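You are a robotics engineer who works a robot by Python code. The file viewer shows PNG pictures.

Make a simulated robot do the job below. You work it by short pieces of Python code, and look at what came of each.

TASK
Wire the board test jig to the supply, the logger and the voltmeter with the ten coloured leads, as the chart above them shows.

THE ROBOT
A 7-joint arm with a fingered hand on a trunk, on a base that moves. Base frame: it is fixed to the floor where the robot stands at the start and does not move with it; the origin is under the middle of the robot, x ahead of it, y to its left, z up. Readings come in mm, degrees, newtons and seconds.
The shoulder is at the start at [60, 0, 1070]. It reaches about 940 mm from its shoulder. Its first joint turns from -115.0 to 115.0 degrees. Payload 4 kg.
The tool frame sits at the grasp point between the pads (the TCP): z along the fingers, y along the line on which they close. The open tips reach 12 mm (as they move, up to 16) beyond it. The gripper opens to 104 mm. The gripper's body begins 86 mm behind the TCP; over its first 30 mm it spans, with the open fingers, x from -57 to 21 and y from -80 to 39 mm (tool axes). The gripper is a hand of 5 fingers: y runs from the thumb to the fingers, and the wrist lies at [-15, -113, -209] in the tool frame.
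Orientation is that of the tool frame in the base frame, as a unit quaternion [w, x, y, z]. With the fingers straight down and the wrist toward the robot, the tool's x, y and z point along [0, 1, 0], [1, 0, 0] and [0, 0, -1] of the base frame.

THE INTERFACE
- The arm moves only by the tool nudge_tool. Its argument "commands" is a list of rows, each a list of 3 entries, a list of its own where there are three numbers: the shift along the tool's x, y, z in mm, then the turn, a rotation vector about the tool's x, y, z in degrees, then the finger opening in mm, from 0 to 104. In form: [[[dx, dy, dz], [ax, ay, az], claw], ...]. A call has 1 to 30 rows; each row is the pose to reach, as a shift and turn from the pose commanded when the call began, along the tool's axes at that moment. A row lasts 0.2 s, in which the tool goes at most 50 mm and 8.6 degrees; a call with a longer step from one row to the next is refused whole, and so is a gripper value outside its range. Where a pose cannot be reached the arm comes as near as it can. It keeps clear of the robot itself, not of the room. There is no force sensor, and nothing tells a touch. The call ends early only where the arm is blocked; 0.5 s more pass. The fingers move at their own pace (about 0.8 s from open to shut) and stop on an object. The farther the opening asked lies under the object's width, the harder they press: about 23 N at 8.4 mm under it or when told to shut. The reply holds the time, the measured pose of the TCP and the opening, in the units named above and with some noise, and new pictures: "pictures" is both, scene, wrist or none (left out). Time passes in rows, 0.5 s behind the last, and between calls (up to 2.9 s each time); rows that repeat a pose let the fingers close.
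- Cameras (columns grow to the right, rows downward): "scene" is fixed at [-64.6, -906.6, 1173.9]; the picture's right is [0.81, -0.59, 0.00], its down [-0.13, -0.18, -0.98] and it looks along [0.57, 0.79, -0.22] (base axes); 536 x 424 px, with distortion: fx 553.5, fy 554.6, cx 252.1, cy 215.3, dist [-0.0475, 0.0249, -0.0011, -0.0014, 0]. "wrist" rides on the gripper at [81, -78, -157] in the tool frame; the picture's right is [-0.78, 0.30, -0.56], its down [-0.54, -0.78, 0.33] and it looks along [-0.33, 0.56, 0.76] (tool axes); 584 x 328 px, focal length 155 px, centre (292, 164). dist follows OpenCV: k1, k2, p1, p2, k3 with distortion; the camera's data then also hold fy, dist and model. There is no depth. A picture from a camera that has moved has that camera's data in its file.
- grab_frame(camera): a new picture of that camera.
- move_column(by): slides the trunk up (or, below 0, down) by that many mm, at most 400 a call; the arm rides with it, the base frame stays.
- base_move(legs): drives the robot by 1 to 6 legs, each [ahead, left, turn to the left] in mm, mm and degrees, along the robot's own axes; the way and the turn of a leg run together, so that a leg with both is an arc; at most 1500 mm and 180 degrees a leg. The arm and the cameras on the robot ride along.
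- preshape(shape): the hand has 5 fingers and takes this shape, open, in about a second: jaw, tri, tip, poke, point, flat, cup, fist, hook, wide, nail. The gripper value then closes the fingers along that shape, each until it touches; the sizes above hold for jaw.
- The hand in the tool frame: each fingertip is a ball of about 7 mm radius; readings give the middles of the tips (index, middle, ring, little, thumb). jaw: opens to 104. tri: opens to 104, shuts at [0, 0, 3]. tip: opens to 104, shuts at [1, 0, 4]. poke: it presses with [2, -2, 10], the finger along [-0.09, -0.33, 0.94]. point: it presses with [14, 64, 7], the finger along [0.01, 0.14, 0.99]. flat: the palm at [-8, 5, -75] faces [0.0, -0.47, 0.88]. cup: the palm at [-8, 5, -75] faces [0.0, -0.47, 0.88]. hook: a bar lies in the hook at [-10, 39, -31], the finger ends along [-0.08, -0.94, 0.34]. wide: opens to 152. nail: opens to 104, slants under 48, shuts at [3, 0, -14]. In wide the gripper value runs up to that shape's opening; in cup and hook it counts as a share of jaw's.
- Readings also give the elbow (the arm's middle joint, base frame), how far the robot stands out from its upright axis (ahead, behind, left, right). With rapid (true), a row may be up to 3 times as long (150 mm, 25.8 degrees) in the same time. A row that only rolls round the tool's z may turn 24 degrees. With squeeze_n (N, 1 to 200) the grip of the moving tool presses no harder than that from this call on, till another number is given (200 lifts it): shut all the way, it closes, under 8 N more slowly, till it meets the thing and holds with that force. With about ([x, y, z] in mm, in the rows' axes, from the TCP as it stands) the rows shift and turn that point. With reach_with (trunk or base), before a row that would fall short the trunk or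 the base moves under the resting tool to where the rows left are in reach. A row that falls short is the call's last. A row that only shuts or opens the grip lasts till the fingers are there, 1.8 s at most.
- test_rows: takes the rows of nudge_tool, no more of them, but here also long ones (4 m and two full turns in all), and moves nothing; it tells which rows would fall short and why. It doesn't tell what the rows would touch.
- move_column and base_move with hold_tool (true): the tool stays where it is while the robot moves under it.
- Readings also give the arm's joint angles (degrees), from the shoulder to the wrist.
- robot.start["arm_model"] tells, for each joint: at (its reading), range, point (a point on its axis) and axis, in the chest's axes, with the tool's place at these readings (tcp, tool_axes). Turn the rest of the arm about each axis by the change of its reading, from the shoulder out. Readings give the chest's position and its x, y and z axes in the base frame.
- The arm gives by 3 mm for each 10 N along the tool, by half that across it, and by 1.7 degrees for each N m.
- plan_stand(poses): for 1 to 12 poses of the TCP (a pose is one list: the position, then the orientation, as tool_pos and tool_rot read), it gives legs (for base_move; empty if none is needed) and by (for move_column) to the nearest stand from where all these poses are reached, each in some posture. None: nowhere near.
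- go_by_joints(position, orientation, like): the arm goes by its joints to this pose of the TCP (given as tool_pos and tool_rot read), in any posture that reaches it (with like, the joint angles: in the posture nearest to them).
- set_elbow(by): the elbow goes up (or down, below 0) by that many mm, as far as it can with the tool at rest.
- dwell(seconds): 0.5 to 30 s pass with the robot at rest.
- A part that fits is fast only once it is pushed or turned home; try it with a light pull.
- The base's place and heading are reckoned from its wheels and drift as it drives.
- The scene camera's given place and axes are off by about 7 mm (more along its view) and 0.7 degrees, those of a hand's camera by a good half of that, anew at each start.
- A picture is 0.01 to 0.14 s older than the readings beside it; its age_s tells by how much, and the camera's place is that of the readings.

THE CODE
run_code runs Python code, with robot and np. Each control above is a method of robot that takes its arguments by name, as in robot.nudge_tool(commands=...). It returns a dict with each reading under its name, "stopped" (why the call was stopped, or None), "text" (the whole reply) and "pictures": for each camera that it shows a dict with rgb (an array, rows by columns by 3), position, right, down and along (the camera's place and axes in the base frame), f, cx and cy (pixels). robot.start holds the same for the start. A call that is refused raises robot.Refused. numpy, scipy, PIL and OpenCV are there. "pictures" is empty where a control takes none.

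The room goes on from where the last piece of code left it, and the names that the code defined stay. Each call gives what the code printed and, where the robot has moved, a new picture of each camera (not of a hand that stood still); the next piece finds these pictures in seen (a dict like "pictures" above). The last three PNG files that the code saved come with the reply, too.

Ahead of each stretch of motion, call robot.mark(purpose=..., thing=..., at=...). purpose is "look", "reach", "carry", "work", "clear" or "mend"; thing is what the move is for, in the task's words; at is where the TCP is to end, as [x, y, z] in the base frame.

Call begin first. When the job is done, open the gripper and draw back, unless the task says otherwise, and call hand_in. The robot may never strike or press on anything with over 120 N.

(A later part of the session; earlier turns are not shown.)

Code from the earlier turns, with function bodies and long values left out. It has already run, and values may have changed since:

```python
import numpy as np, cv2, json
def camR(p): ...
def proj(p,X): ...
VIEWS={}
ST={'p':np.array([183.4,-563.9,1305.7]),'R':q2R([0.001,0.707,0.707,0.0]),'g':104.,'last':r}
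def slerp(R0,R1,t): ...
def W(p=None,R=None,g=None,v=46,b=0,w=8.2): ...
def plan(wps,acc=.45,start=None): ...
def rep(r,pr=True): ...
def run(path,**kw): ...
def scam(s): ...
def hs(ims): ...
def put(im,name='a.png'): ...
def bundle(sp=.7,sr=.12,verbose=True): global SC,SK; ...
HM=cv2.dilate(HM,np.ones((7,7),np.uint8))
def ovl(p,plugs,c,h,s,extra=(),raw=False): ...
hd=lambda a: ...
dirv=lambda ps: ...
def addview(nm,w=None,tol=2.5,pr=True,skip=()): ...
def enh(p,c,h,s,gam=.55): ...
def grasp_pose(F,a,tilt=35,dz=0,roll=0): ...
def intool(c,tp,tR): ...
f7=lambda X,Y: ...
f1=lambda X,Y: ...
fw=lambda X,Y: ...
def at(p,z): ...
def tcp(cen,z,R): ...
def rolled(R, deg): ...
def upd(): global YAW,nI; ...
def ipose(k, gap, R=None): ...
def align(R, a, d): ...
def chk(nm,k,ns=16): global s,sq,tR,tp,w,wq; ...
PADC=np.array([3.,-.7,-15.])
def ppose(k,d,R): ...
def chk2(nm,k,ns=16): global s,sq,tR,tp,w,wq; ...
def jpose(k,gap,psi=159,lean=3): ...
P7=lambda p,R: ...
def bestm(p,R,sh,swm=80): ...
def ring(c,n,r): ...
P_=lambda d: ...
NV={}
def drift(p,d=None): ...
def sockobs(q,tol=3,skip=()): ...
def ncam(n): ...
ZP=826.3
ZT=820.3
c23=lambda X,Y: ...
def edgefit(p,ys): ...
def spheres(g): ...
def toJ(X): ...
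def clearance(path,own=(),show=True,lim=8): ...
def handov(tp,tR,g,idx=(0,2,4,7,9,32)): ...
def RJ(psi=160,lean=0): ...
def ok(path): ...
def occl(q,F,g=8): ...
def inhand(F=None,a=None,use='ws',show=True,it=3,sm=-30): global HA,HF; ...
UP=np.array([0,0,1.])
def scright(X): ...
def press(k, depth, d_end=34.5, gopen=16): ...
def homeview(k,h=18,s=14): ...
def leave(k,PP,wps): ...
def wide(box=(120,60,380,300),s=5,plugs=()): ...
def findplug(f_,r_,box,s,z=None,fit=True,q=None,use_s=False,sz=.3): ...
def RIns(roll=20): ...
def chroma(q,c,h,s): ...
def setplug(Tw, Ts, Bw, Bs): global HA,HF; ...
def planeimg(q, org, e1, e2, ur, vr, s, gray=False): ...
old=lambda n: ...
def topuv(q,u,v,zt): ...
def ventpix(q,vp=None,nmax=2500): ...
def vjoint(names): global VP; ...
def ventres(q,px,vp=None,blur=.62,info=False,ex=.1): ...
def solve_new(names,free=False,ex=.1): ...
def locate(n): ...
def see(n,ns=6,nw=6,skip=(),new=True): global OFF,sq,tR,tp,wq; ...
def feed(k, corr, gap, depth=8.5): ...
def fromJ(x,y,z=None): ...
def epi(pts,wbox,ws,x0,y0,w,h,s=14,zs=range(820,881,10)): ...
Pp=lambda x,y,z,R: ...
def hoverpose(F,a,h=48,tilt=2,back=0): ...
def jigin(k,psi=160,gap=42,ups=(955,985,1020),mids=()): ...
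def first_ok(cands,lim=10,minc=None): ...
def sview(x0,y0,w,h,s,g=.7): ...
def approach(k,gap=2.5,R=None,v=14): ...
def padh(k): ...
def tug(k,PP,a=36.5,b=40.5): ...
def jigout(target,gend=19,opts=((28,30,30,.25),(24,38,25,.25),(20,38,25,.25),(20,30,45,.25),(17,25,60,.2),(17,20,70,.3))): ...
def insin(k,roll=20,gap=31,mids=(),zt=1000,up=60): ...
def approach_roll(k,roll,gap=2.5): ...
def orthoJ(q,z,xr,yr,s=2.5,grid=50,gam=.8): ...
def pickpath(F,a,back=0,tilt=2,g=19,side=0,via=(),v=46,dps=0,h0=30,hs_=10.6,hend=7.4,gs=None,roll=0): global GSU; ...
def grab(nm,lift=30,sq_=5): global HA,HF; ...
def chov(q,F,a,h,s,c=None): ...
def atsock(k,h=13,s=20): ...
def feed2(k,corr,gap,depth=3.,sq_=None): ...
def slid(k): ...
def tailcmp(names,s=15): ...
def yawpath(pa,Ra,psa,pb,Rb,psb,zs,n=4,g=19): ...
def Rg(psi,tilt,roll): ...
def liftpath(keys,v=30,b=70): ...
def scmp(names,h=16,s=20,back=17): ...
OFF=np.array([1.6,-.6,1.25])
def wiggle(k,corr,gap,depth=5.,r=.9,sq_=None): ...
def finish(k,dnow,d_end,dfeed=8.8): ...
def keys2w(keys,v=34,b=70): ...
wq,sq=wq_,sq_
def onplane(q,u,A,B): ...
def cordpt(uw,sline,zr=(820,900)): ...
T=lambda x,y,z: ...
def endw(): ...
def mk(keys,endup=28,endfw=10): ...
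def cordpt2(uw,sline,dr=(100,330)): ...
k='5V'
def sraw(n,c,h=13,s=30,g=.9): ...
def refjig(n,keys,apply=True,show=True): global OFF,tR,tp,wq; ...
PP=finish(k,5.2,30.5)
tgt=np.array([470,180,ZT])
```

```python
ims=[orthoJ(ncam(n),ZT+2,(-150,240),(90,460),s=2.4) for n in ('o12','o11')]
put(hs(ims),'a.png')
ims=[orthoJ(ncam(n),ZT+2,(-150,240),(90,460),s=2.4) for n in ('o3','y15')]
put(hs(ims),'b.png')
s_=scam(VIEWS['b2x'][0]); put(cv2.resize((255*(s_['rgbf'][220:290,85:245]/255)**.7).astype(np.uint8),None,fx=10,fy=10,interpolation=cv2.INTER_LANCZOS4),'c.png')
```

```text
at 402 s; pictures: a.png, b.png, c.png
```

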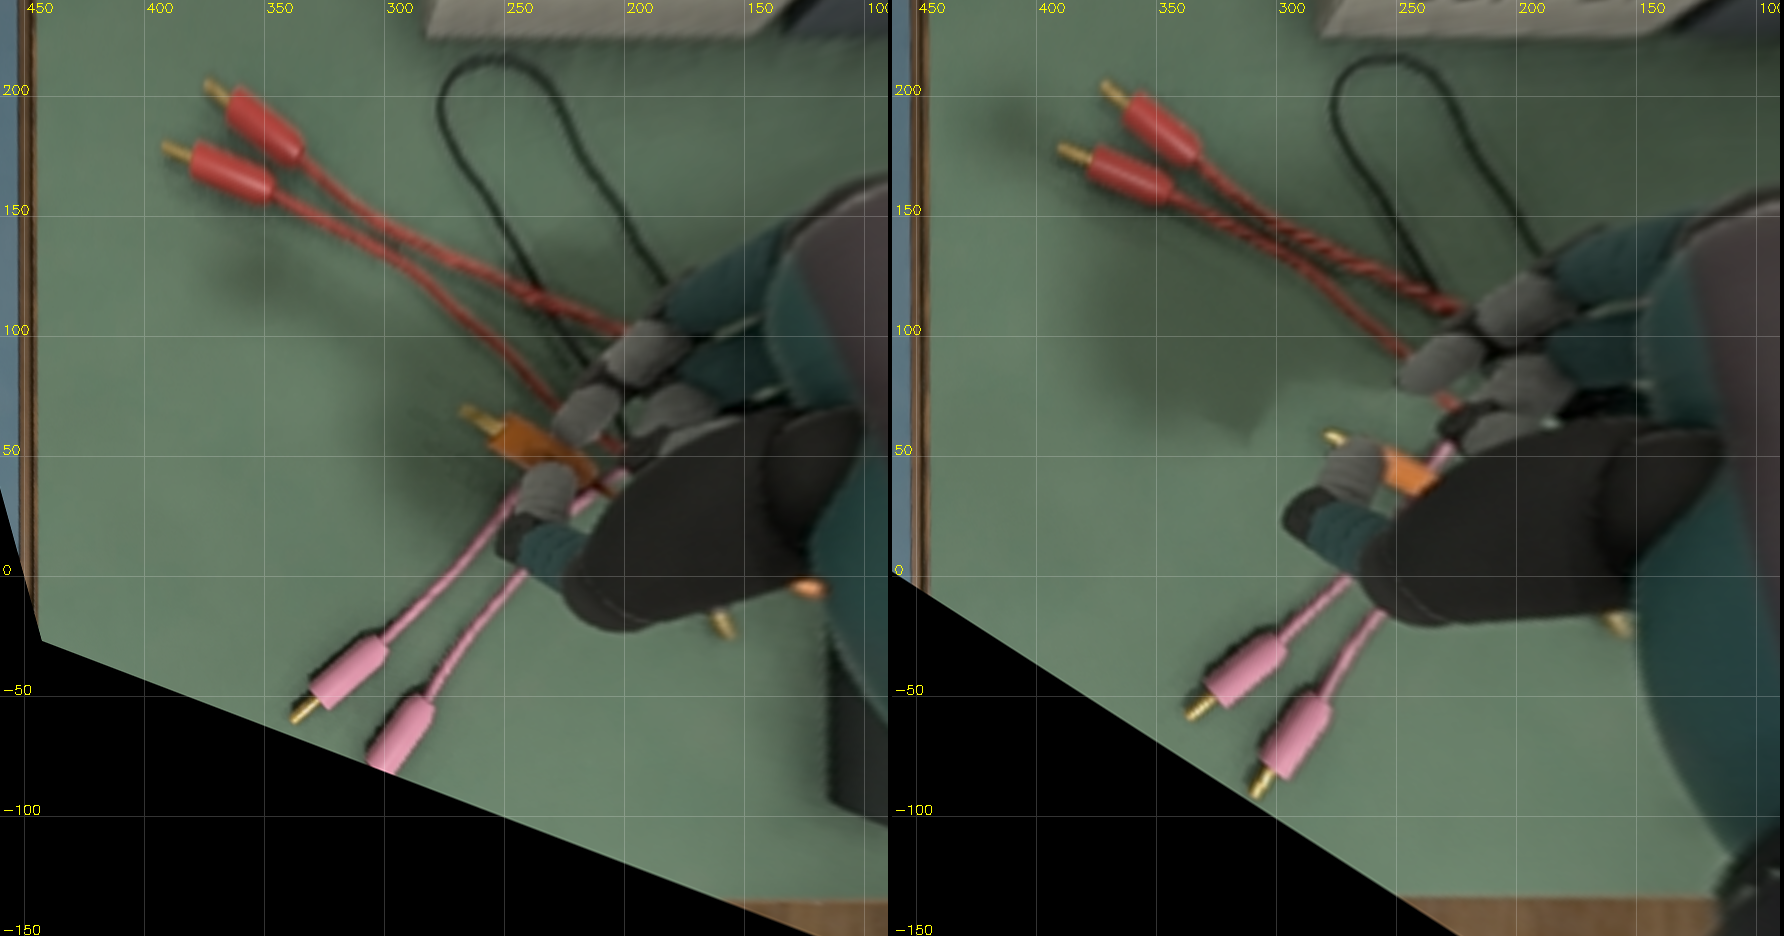

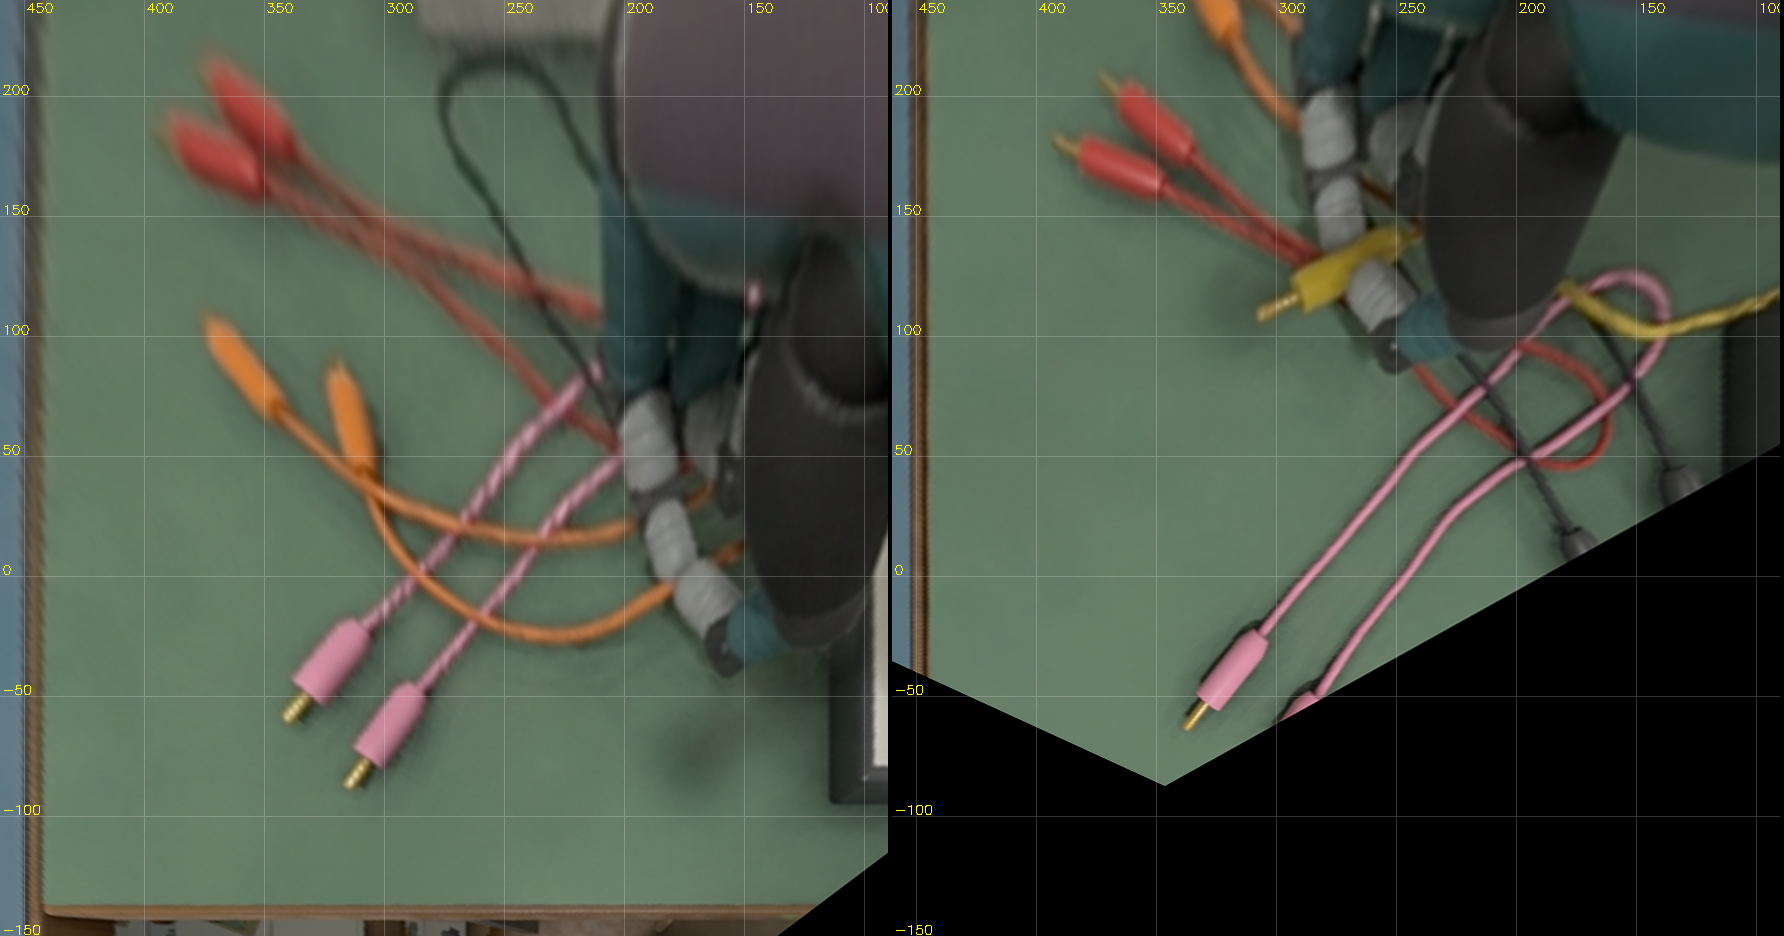

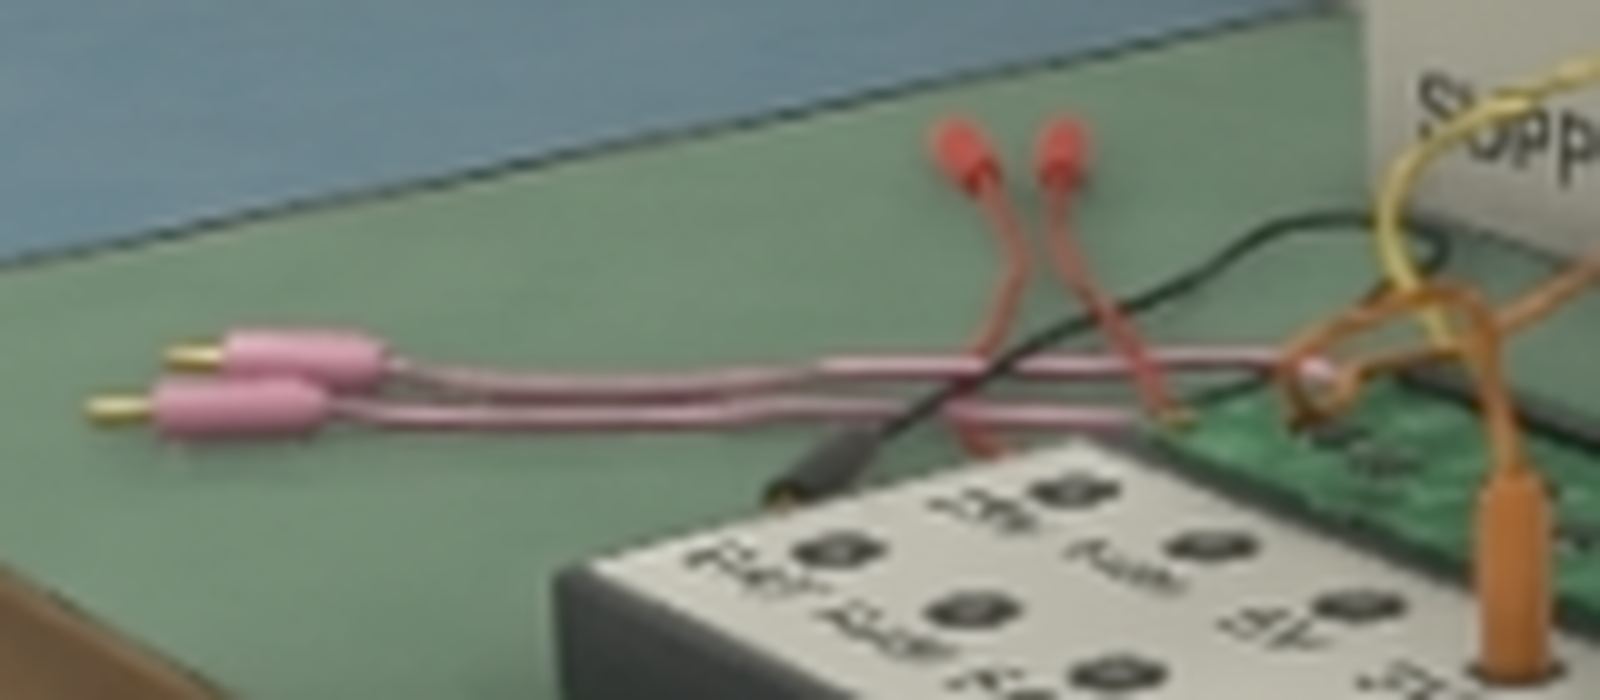

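```python
FK=np.array([395,38,ZP]); aK=dirv(-143)
ph,Rh=hoverpose(FK,aK,h=45)
def jigout2(target,gend=19,opts=((28,30,0,.25),(24,38,10,.25),(20,38,20,.25),(20,30,35,.25),(17,25,50,.2))):
    p0=ST['p']; R=ST['R']; st=dict(p=p0,R=R,g=20.); pt,Rt=target; out=[]
    for bk,up,fw,t1 in opts:
        p1=p0-R[:,2]*bk+UP*4; p2=p1+UP*up; p3=p1+dirv(YAW)*fw+UP*75+(pt-p0)*[0,.3,0]
        out.append([(p0,R,20.)]+plan([W(p1,R,20,v=25,b=10),W(p2,slerp(R,Rt,.04),20,b=20),W(p3,slerp(R,Rt,t1+.15),20,b=60),W(at(pt+(p3-pt)*.25,pt[2]+55),slerp(R,Rt,.85),20,b=50),W(pt,Rt,gend)],start=st))
    return out
path=first_ok(jigout2((ph,Rh)),lim=12)
robot.mark(purpose='clear',thing='blue plug in 5V',at=[float(v) for v in path[4][0]])
run(path[:5],squeeze_n=200) if False else None
print([np.round(toJ(p+R@PADC)).tolist() for p,R,g in path])
```

```text
0 would fall short: row 4, 5, 6, 7, 8, 9, 10, 11, 12, 13, 14 (row 4: the arm would meet the robot's body; short by 3.0 mm and 1.0 degrees; another posture of the arm reache
1 would fall short: row 5, 6, 7, 8, 9, 10, 11, 12 (row 5: the arm would meet the robot's body; short by 13.0 mm and 7.0 degrees; another posture of the arm reaches the last
variant 2 17 rows; near: {'5V': (5.7, 0, (3, -19, -15)), '3V3': (5.4, 0, (1, -36, -13))}
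[[1.0, 1.0, 39.0], [-8.0, 5.0, 42.0], [-17.0, 10.0, 66.0], [-14.0, 17.0, 89.0], [-9.0, 28.0, 100.0], [-3.0, 38.0, 109.0], [1.0, 49.0, 115.0], [3.0, 61.0, 116.0], [4.0, 74.0, 114.0], [4.0, 88.0, 109.0], [3.0, 102.0, 100.0], [2.0, 116.0, 90.0], [1.0, 131.0, 78.0], [-0.0, 146.0, 63.0], [-1.0, 161.0, 42.0], [-2.0, 170.0, 24.0], [-2.0, 174.0, 18.0]]
at 402 s; pictures: scene, wrist
```

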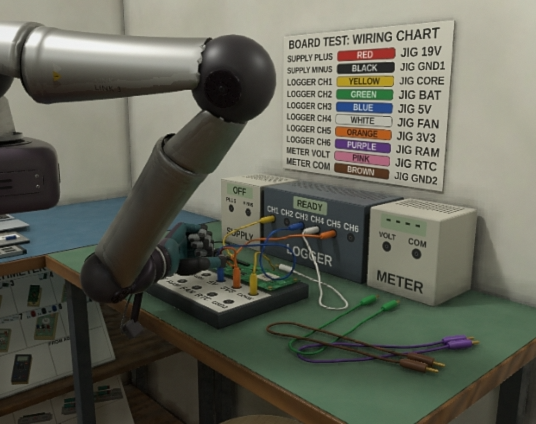

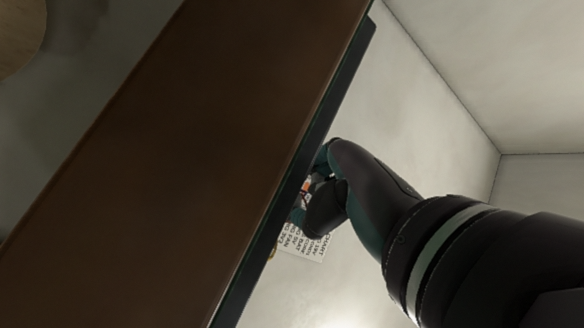

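```python
p0=ST['p']; R=ST['R']; p1=p0-R[:,2]*21+UP*4; p2=p1+UP*38
pa=[(p0,R,20.)]+plan([W(p1,R,20,v=25,b=10),W(p2,slerp(R,Rh,.04),20)],start=dict(p=p0,R=R,g=20.))
ok(pa)
robot.mark(purpose='clear',thing='blue plug in 5V',at=[float(v) for v in p2])
run(pa,squeeze_n=200)
see('b2l',5,3); put(hs([sview(170,205,110,100,9),wide((200,100,330,240),6)]),'a.png')
```

```text
t=404.4 cmd=[ 423.7 -117.7  930.8] d=[ 1.1 -0.4  2.3] dr=[ 0.2  0.5 -0.6] gw=20.9 idx=[  2.3  17.7 -14.3] th=[  2.6 -18.8 -15.4] q=[ 48  86  12 133 119  93  56] ch=1209.0 
b2l OFF [ 0.4 -1.   1.8] dR [ 0.3  0.3 -0.2] nsock 4 vents []
at 405 s; pictures: scene, wrist, a.png
```

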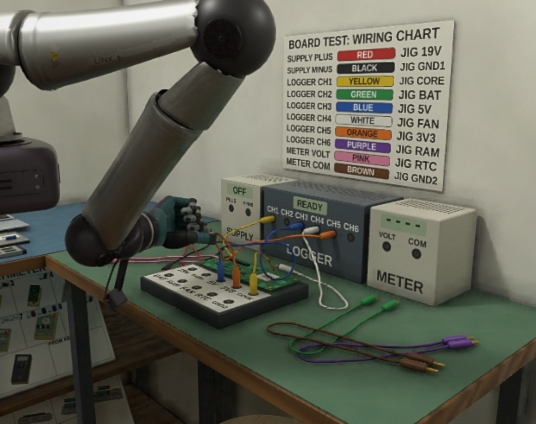

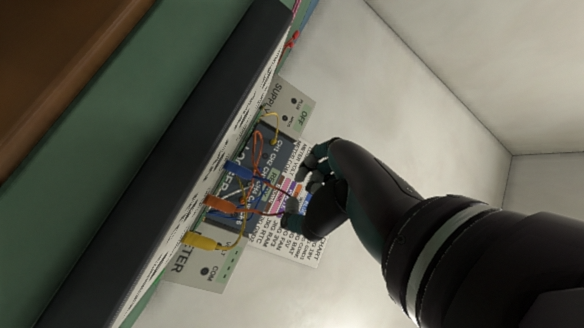

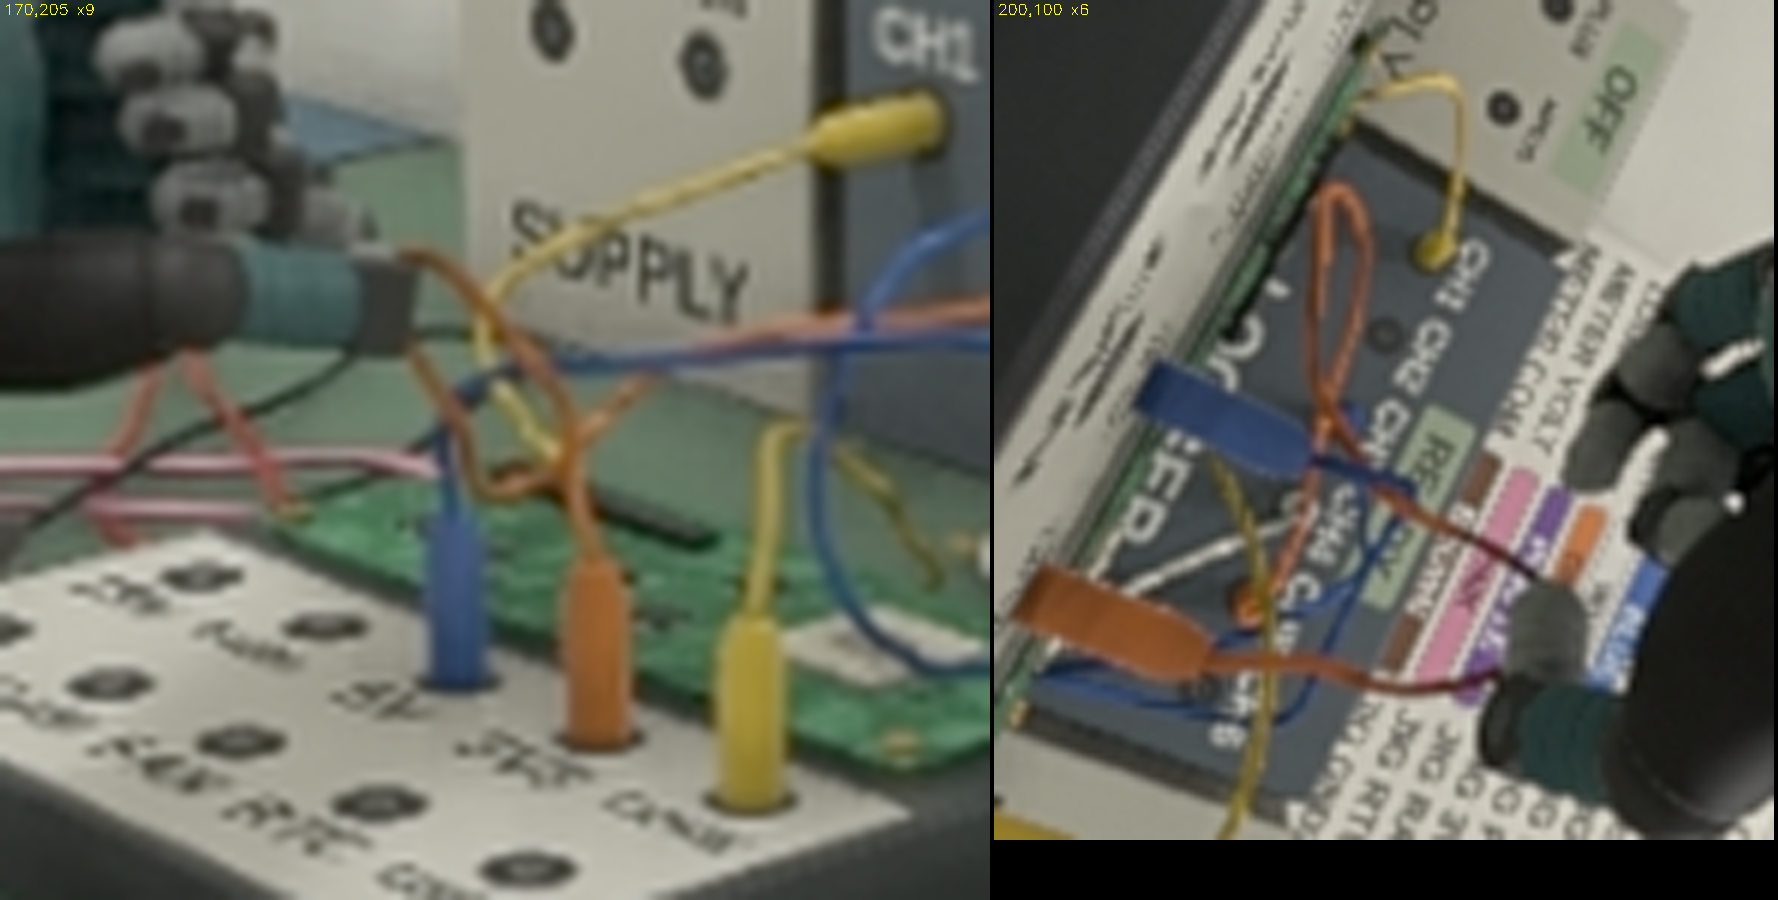

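```python
p0=ST['p']; R=ST['R']; p1=p0-UP*8-R[:,2]*8-R[:,1]*3
pa=plan([W(p1,R,58,v=5)]); clearance(pa,lim=12); ok(pa)
robot.mark(purpose='clear',thing='orange cord off the thumb',at=[float(v) for v in p1])
run(pa)
see('b2l2',5,3); put(hs([sview(170,205,110,100,9),wide((200,100,330,240),6)]),'a.png')
```

```text
3 rows; near: {}
t=405.6 cmd=[ 415.2 -118.1  923.6] d=[ 1.5 -1.1  1.9] dr=[ 0.2  0.3 -0.6] gw=57.4 idx=[ 0.5 36.5 -5.6] th=[  0.2 -36.8  -7.1] q=[ 48  88  11 132 118  94  55] ch=1209.0 
b2l2 OFF [ 0.7 -1.   1.7] dR [ 0.3  0.3 -0.3] nsock 4 vents []
at 406 s; pictures: scene, wrist, a.png
```

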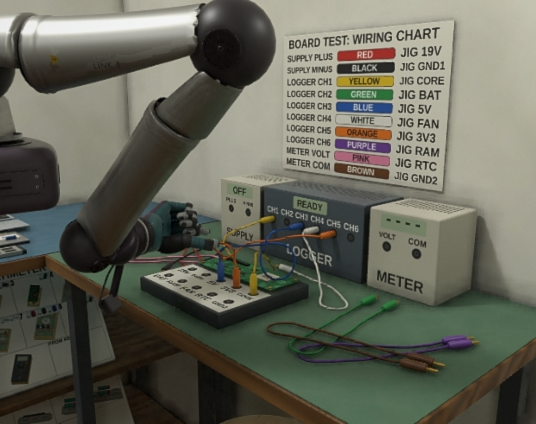

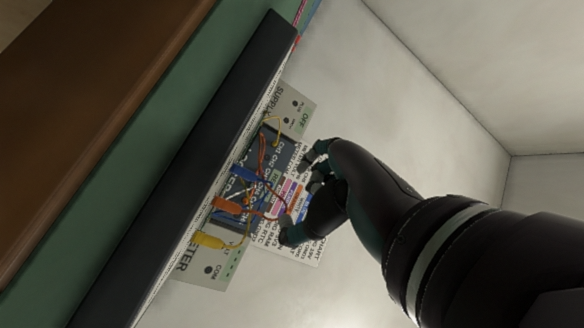

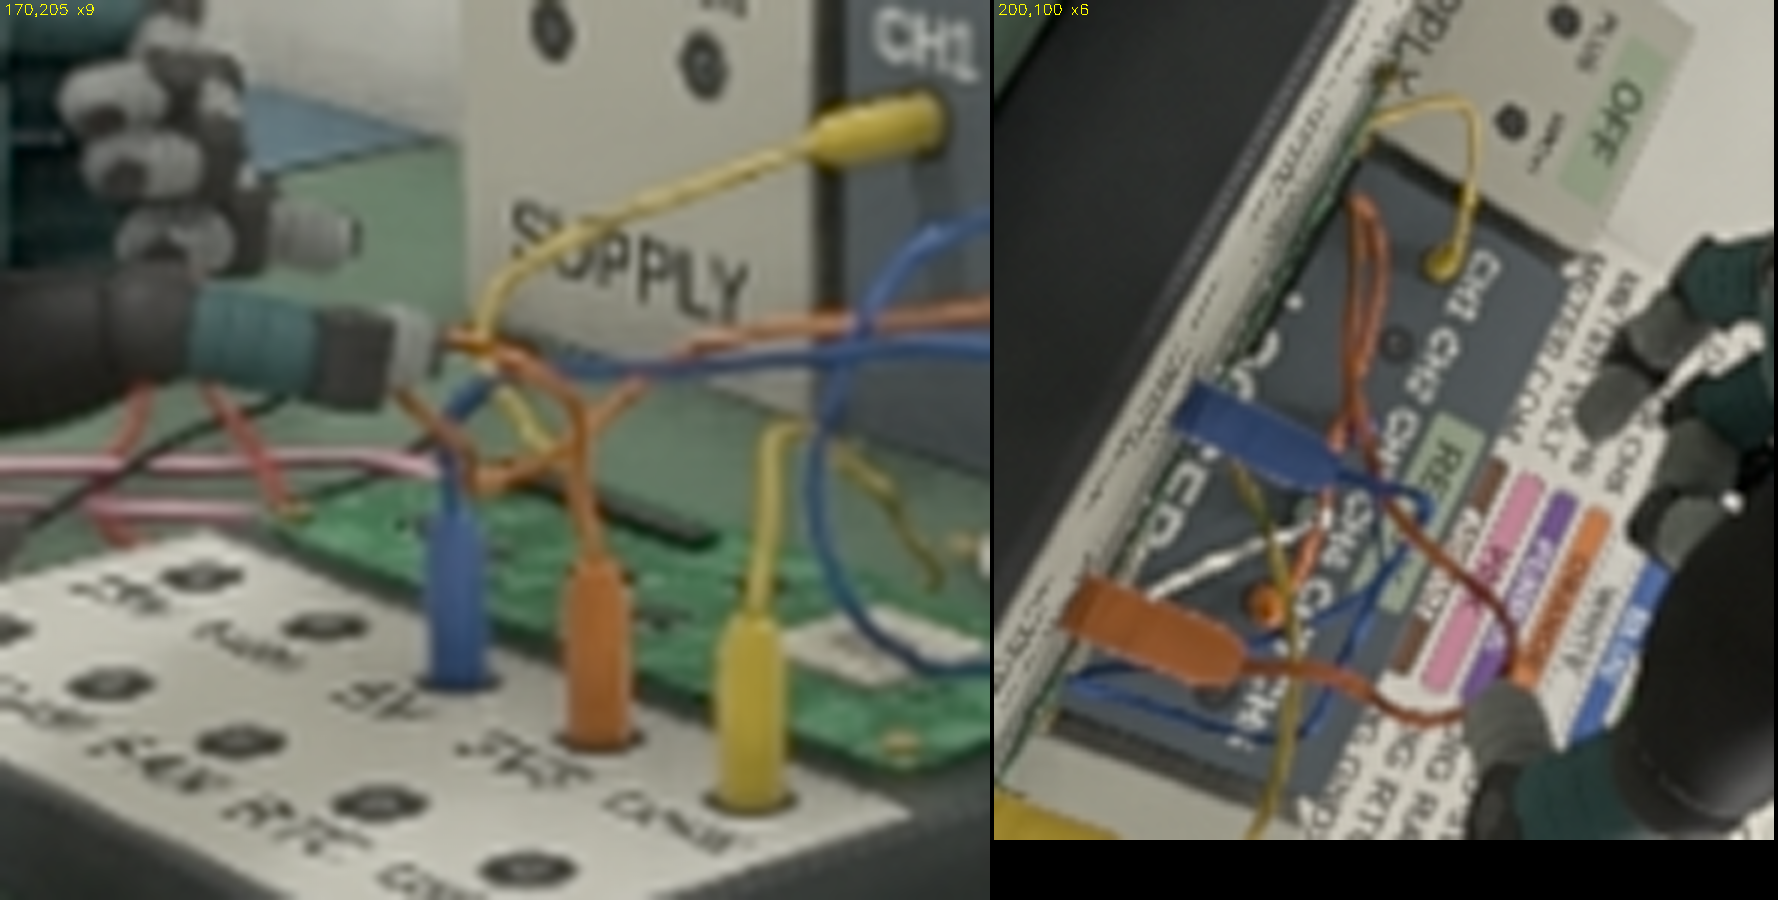

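```python
p0=ST['p']; R=ST['R']; c=[]
for bk,up,fw,t1 in ((4,32,10,.35),(0,30,25,.35),(0,30,40,.3),(-5,30,50,.25),(0,28,60,.2)):
    p1=p0-R[:,2]*bk+UP*up; p3=p1+dirv(YAW)*fw+UP*45+(ph-p0)*[0,.3,0]
    c.append(plan([W(p1,slerp(R,Rh,.04),58,v=25,b=15),W(p3,slerp(R,Rh,t1),30,b=60),W(at(ph+(p3-ph)*.25,ph[2]+55),slerp(R,Rh,.85),19,b=50),W(ph,Rh,19)]))
path=first_ok(c,lim=12)
robot.mark(purpose='reach',thing='black lead plug',at=[float(v) for v in ph-UP*38])
run(path)
see('k0',5,8); put(wide((150,40,450,328),4),'a.png'); put(sview(90,200,200,110,7),'b.png')
```

```text
0 would fall short: row 2, 3, 4, 5, 6, 7, 8, 9, 10, 11, 12, 13, 14, 15 (row 2: the arm would meet the robot's body; short by 23.0 mm and 4.0 degrees; another posture of the
1 would fall short: row 2, 3, 4, 5, 6, 7, 8, 9, 10, 11, 12, 13, 14, 15 (row 2: the arm would meet the robot's body; short by 22.0 mm and 5.0 degrees; another posture of the
2 would fall short: row 2, 3, 4, 5, 6, 7, 8, 9, 10, 11, 12, 13, 14, 15 (row 2: the arm would meet the robot's body; short by 24.0 mm and 5.0 degrees; another posture of the
3 would fall short: row 2, 3 (row 2: the arm would meet the robot's body; short by 25.0 mm and 5.0 degrees; another posture of the arm reaches the last pose; with reach_wit
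4 would fall short: row 2, 3 (row 2: the arm would meet the robot's body; short by 26.0 mm and 5.0 degrees; another posture of the arm reaches the last pose; with reach_wit
Traceback (most recent call last):
  File "code194", line 5, in <module>
    path=first_ok(c,lim=12)
  File "code99", line 19, in first_ok
    raise RuntimeError('reach')
RuntimeError: reach
at 406 s; pictures: scene, wrist
```

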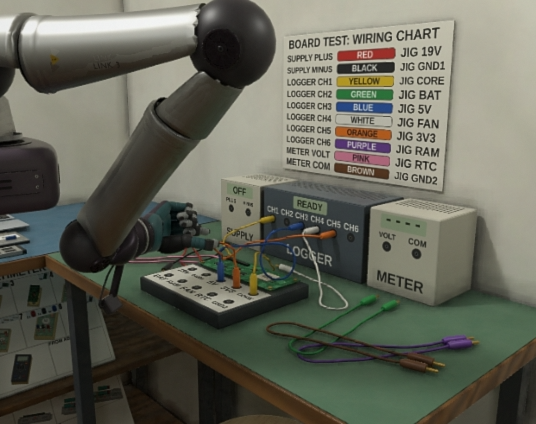

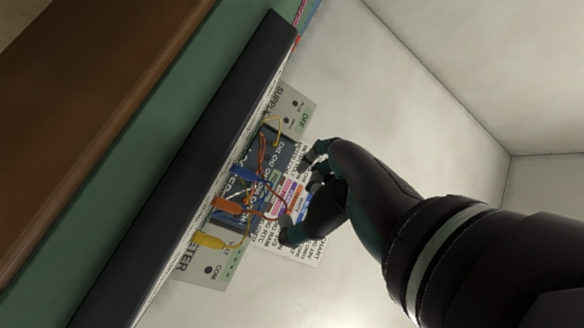

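```python
robot.mark(purpose='clear',thing='blue plug in 5V',at=[float(v) for v in ST['p']+UP*70])
r=robot.move_column(by=70); print(r['text'][:900])
ST['p']=ST['p']+UP*70; rep(r)
p0=ST['p']; R=ST['R']; c=[]
for dz,fw,t1 in ((0,20,.4),(0,40,.4),(-10,40,.4),(-10,60,.3),(-20,60,.3)):
    p3=p0+dirv(YAW)*fw+UP*dz+(ph-p0)*[0,.35,0]
    c.append(plan([W(p3,slerp(R,Rh,t1),30,b=60),W(at(ph+(p3-ph)*.25,ph[2]+55),slerp(R,Rh,.85),19,b=50),W(ph,Rh,19)]))
path=first_ok(c,lim=12)
```

```text
clock: 407.2
tool_pos: [415.9, -118.4, 995.2]
tool_rot: [0.66, 0.134, 0.733, -0.096]
grip_width: 57.8
shape: nail
fingertips: [[0.5, 36.5, -5.6], [-8.0, -4.4, -47.2], [-25.4, -7.2, -55.3], [-37.4, -8.2, -62.3], [0.2, -36.8, -7.1]]
joint angles: [48.0, 88.2, 11.1, 131.7, 117.6, 94.1, 55.0]
elbow: [295.8, -360.1, 1292.6]
trunk travel left (down, up): [-860.0, 130.0]
robot x, y, heading: [-0.3, -97.8, -0.5]
stands out: [429.0, 276.0, 276.0, 344.0]
chest position: [3.7, -100.6, 1281.1]
chest axes: [[1.0, -0.0028, -0.0011], [0.0028, 1.0, 0.0002], [0.0011, -0.0002, 1.0]]
t=407.2 cmd=[ 415.2 -118.1  993.6] d=[ 0.7 -0.3  1.6] dr=[ 0.3  0.3 -0.5] gw=57.8 idx=[ 0.5 36.5 -5.6] th=[  0.2 -36.8  -7.1] q=[ 48  88  11 132 118  94  55] ch=1281.1 
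variant 0 15 rows; near: {}
at 407 s; pictures: scene, wrist
```

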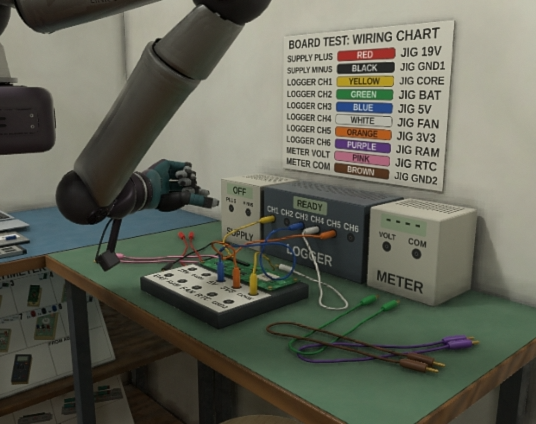

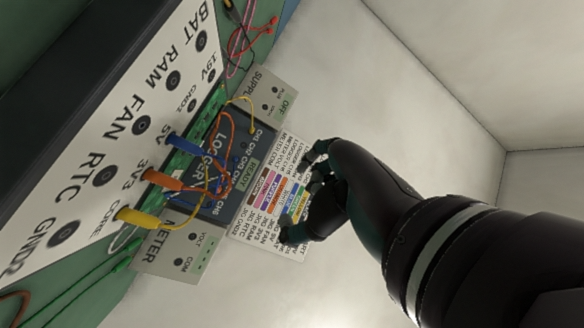

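```python
see('b2u',4,8); refjig('b2u',('5V','3V3','CORE'),apply=False)
robot.mark(purpose='reach',thing='black lead plug',at=[float(v) for v in ph-UP*38])
run(path)
see('k0',5,8); put(wide((150,40,450,328),4),'a.png'); put(sview(90,200,200,110,7),'b.png')
```

```text
b2u OFF [ 0.6 -0.8  0.6] dR [ 0.3  0.2 -0.2] nsock 11 vents []
b2u seated plugs seem shifted by y [0.01 0.2  0.39]
t=411.2 cmd=[410.6  53.  848.6] d=[0.9 0.5 3. ] dr=[ 0.2  0.4 -0.4] gw=20.1 idx=[  2.9  16.6 -14.1] th=[  1.4 -17.5 -15.4] q=[ 32  96  58  90 128 -52  89] ch=1282.3 
k0 OFF [ 0.  -1.5  2.9] dR [ 0.2  0.5 -0.3] nsock 4 vents []
at 411 s; pictures: scene, wrist, a.png, b.png
```

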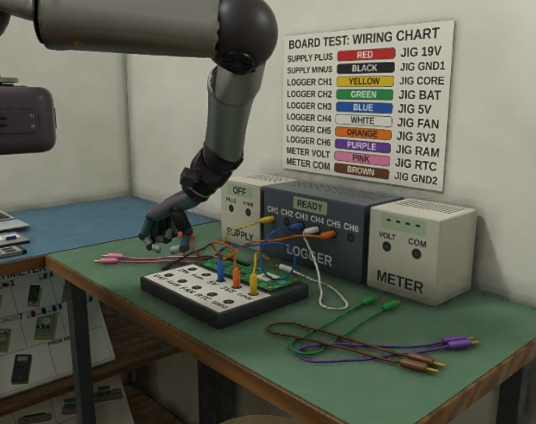

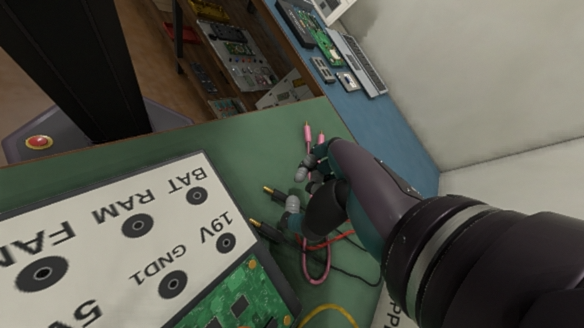

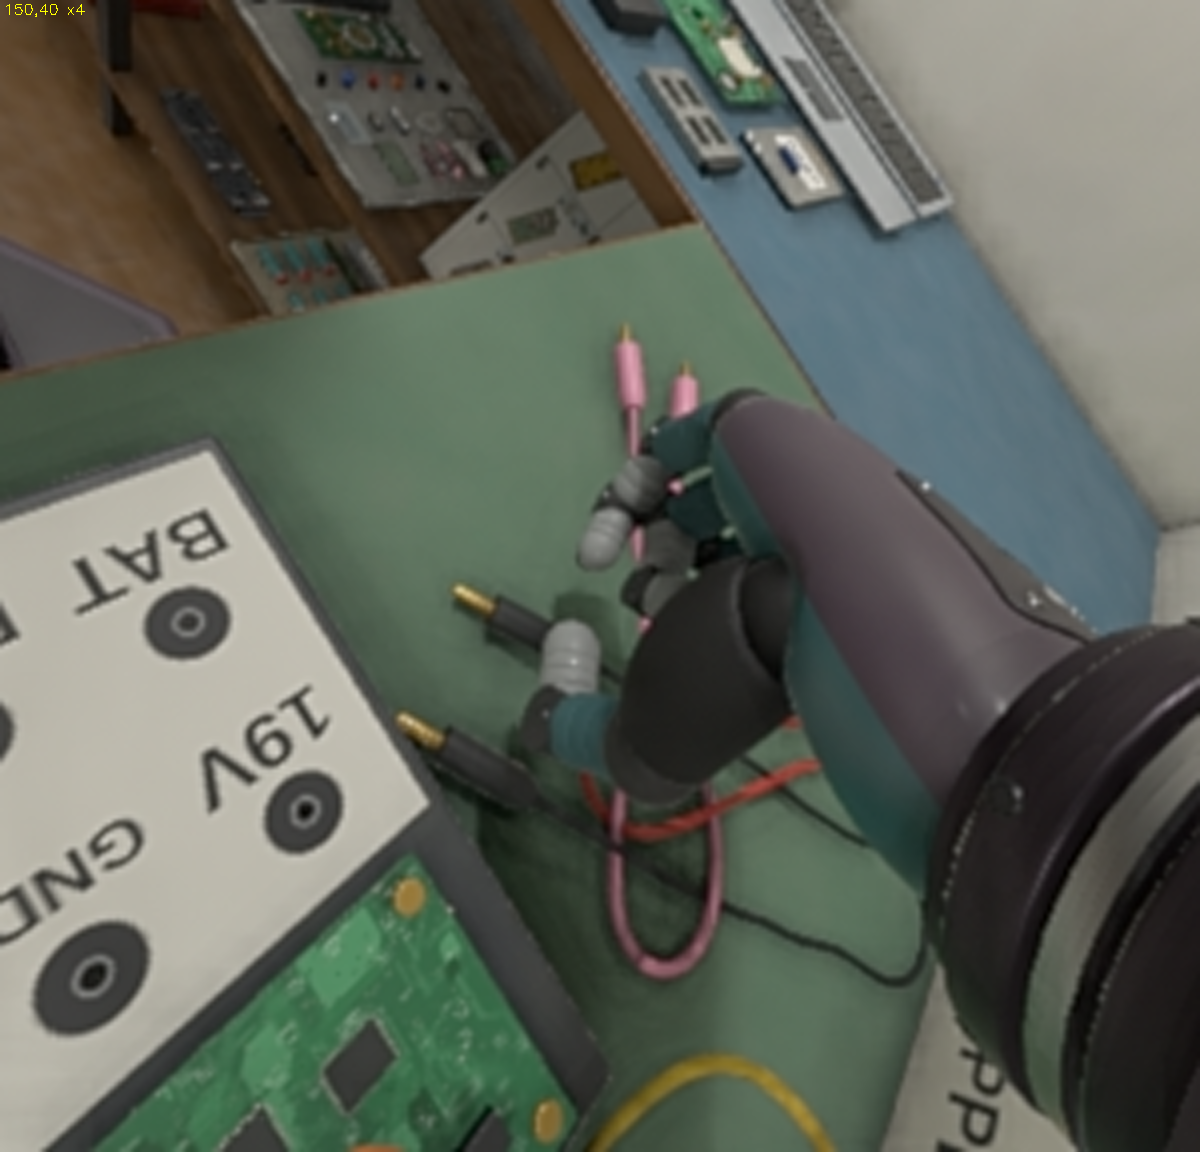

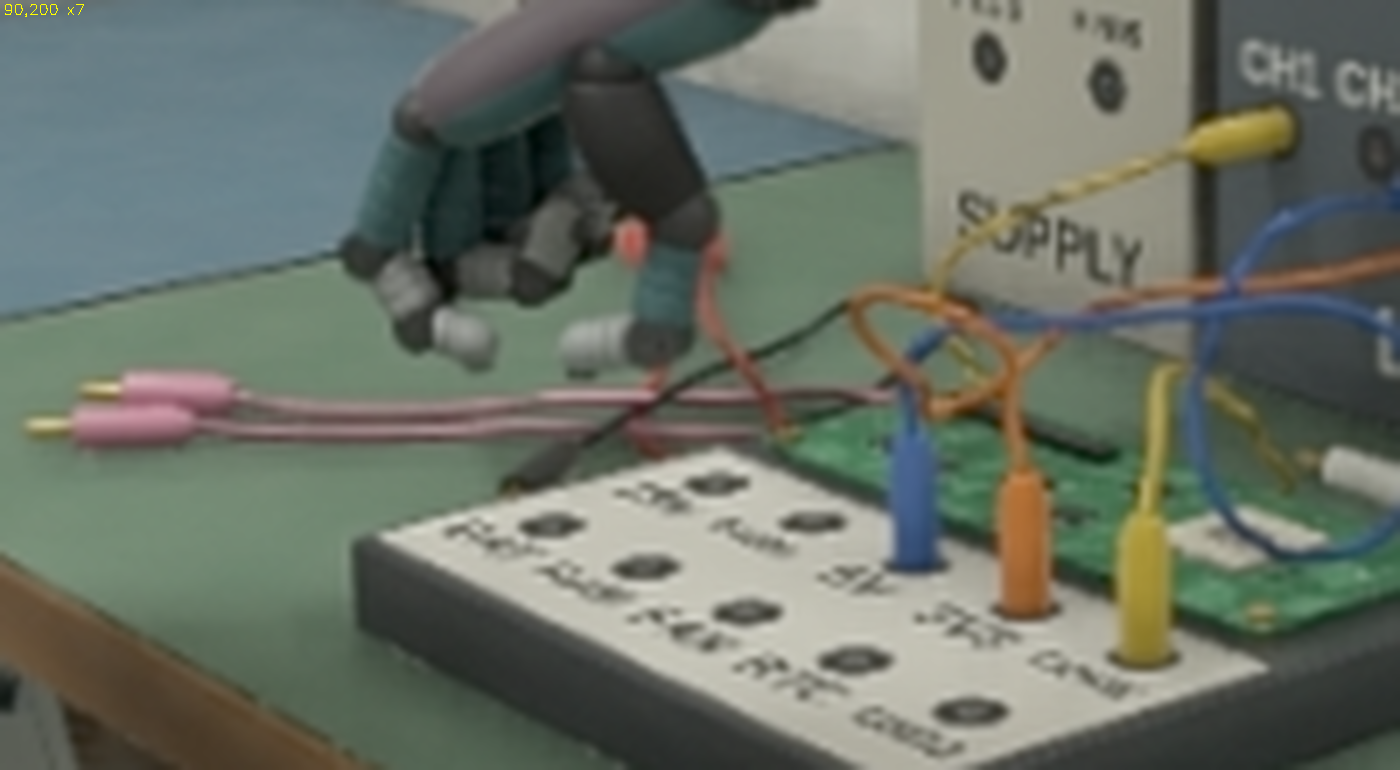

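```python
F,a=findplug((495,607),(590,662),(150,40),4)
print(toJ(F))
put(hs([ovl(wq,[(F,a)],F-10*a,26,12),ovl(sq,[(F,a)],F-10*a,20,15)]),'a.png')
put(orthoJ(wq,ZT+3,(-80,240),(90,330),s=3.5),'b.png')
```

```text
F [398.64  43.08 826.28] hd -144.9 az 0.0 [8.3]
[-12.98 166.87 -19.77]
at 411 s; pictures: a.png, b.png
```

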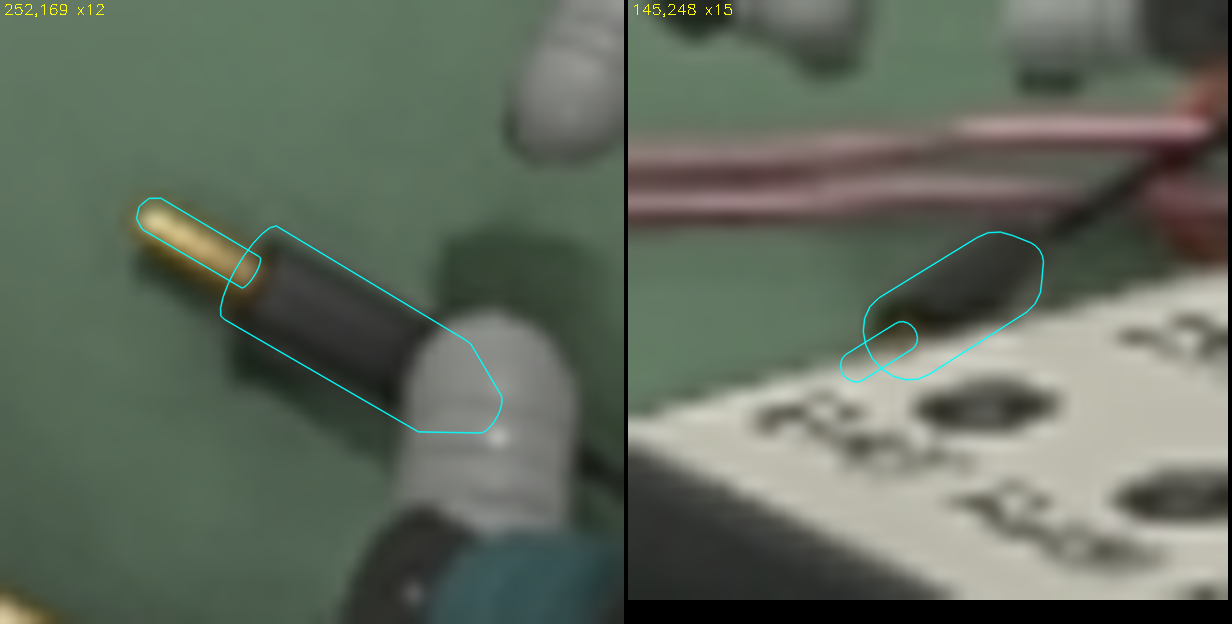

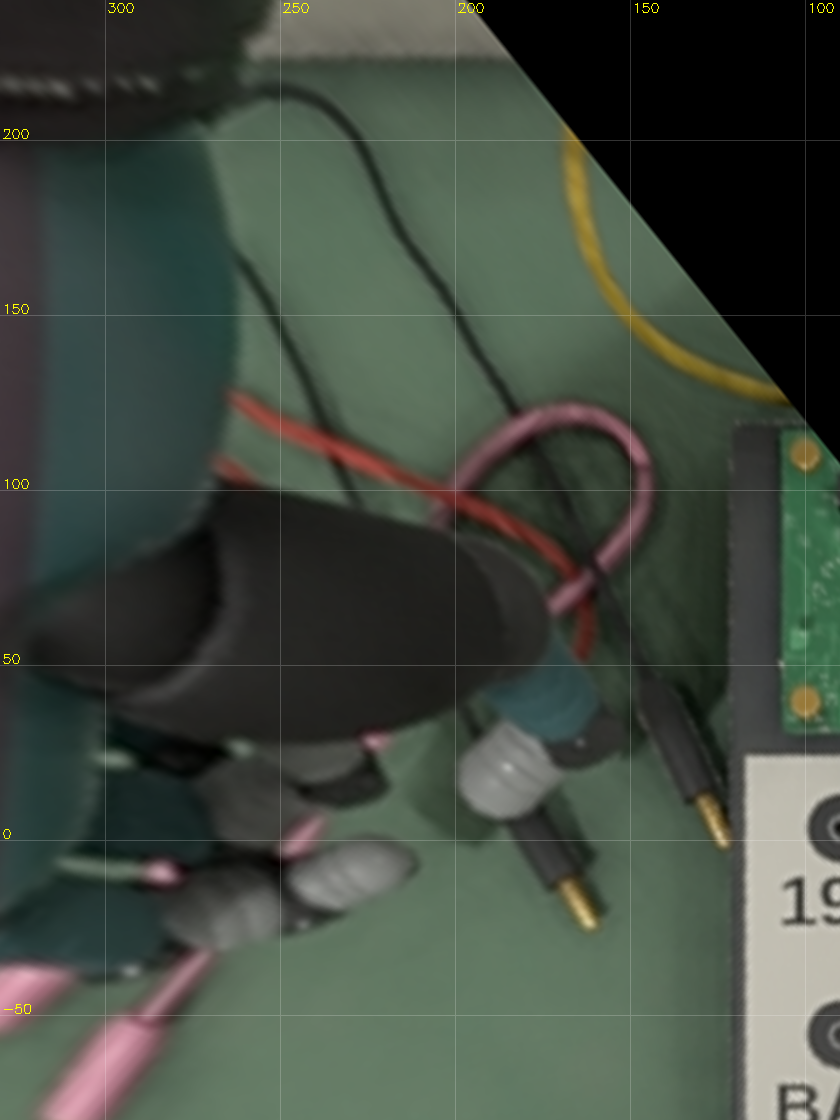

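```python
F2,a2=findplug((445,745),(530,800),(150,40),4); print(toJ(F2))
def capd(pose,F,a):
    p,R,g=pose; S_=spheres(g); C=p+OFF+S_[:,:3]@R.T; t=np.clip((F-C)@a,0,30); d=np.linalg.norm(C-(F-t[:,None]*a),axis=1)-S_[:,3]-6; j=d.argmin(); return round(float(d[j]),1),S_[j,:3]
for roll in (-3,-6,-9):
    for gs in (20,):
        pth=pickpath(F,a,g=18,gs=gs,roll=roll,hend=7.8,side=1); print(roll,gs,capd(pth[-1],F2,a2)); w=clearance(pth,show=False); print({k_:v for k_,v in w.items() if v[0]<15})
```

```text
F [426.71   6.12 826.3 ] hd -148.7 az -0.0 [7.6]
[ 11.2  127.27 -19.75]
-3 20 (-1.6, array([  1. , -35. , -13.5]))
{'bench': (-2.0, 4, (1, -35, -13))}
-6 20 (-1.1, array([  1. , -35. , -13.5]))
{'bench': (-1.9, 4, (3, 16, -14))}
-9 20 (-0.4, array([  1. , -35. , -13.5]))
{'bench': (-2.8, 5, (3, 16, -14))}
at 411 s; pictures: none, as the robot has not moved
```

```python
pth=pickpath(F,a,g=18,gs=20.5,roll=-5,hend=7.7,side=.7); ok(pth)
robot.mark(purpose='reach',thing='black lead plug',at=[float(v) for v in pth[-1][0]])
run(pth)
robot.mark(purpose='carry',thing='black lead plug to supply MINUS',at=[float(v) for v in ST['p']+UP*30])
grab('k1'); o=inhand(); put(wide((150,40,450,328),3),'b.png')
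```

```text
t=412.6 cmd=[417.   57.6 810. ] d=[-1.3  0.1  3.9] dr=[ 0.1  0.3 -0.1] gw=18.0 idx=[  2.8  16.  -14.3] th=[  1.4 -17.5 -15.4] q=[ 28  97  54  88 124 -46  93] ch=1282.4 
t=414.5 cmd=[417.   57.6 810. ] d=[-1.4  2.4  3.5] dr=[ 0.3  0.5 -0.2] gw=10.3 idx=[  3.4  10.9 -14.5] th=[  3.4 -12.5 -15.7] q=[ 28  97  54  88 124 -46  93] ch=1282.3 
t=415.8 cmd=[417.   57.6 840. ] d=[ 0.2 -1.   2.5] dr=[ 0.2  0.4 -0.2] gw=8.6 idx=[  4.2  11.  -13.5] th=[  3.4 -12.5 -15.7] q=[ 29  94  55  91 125 -47  95] ch=1282.2 
k1 OFF [-0.4 -1.9  2.4] dR [ 0.1  0.4 -0. ] nsock 4 vents []
HF [ 22.74   0.18 -11.6 ] HA [ 1.   -0.02  0.07] tip [ 37.7   -0.16 -10.52] sd [0.2  0.34 0.47 0.42 0.61] [8.8, 11.5]
at 416 s; pictures: scene, wrist, a.png, b.png
```

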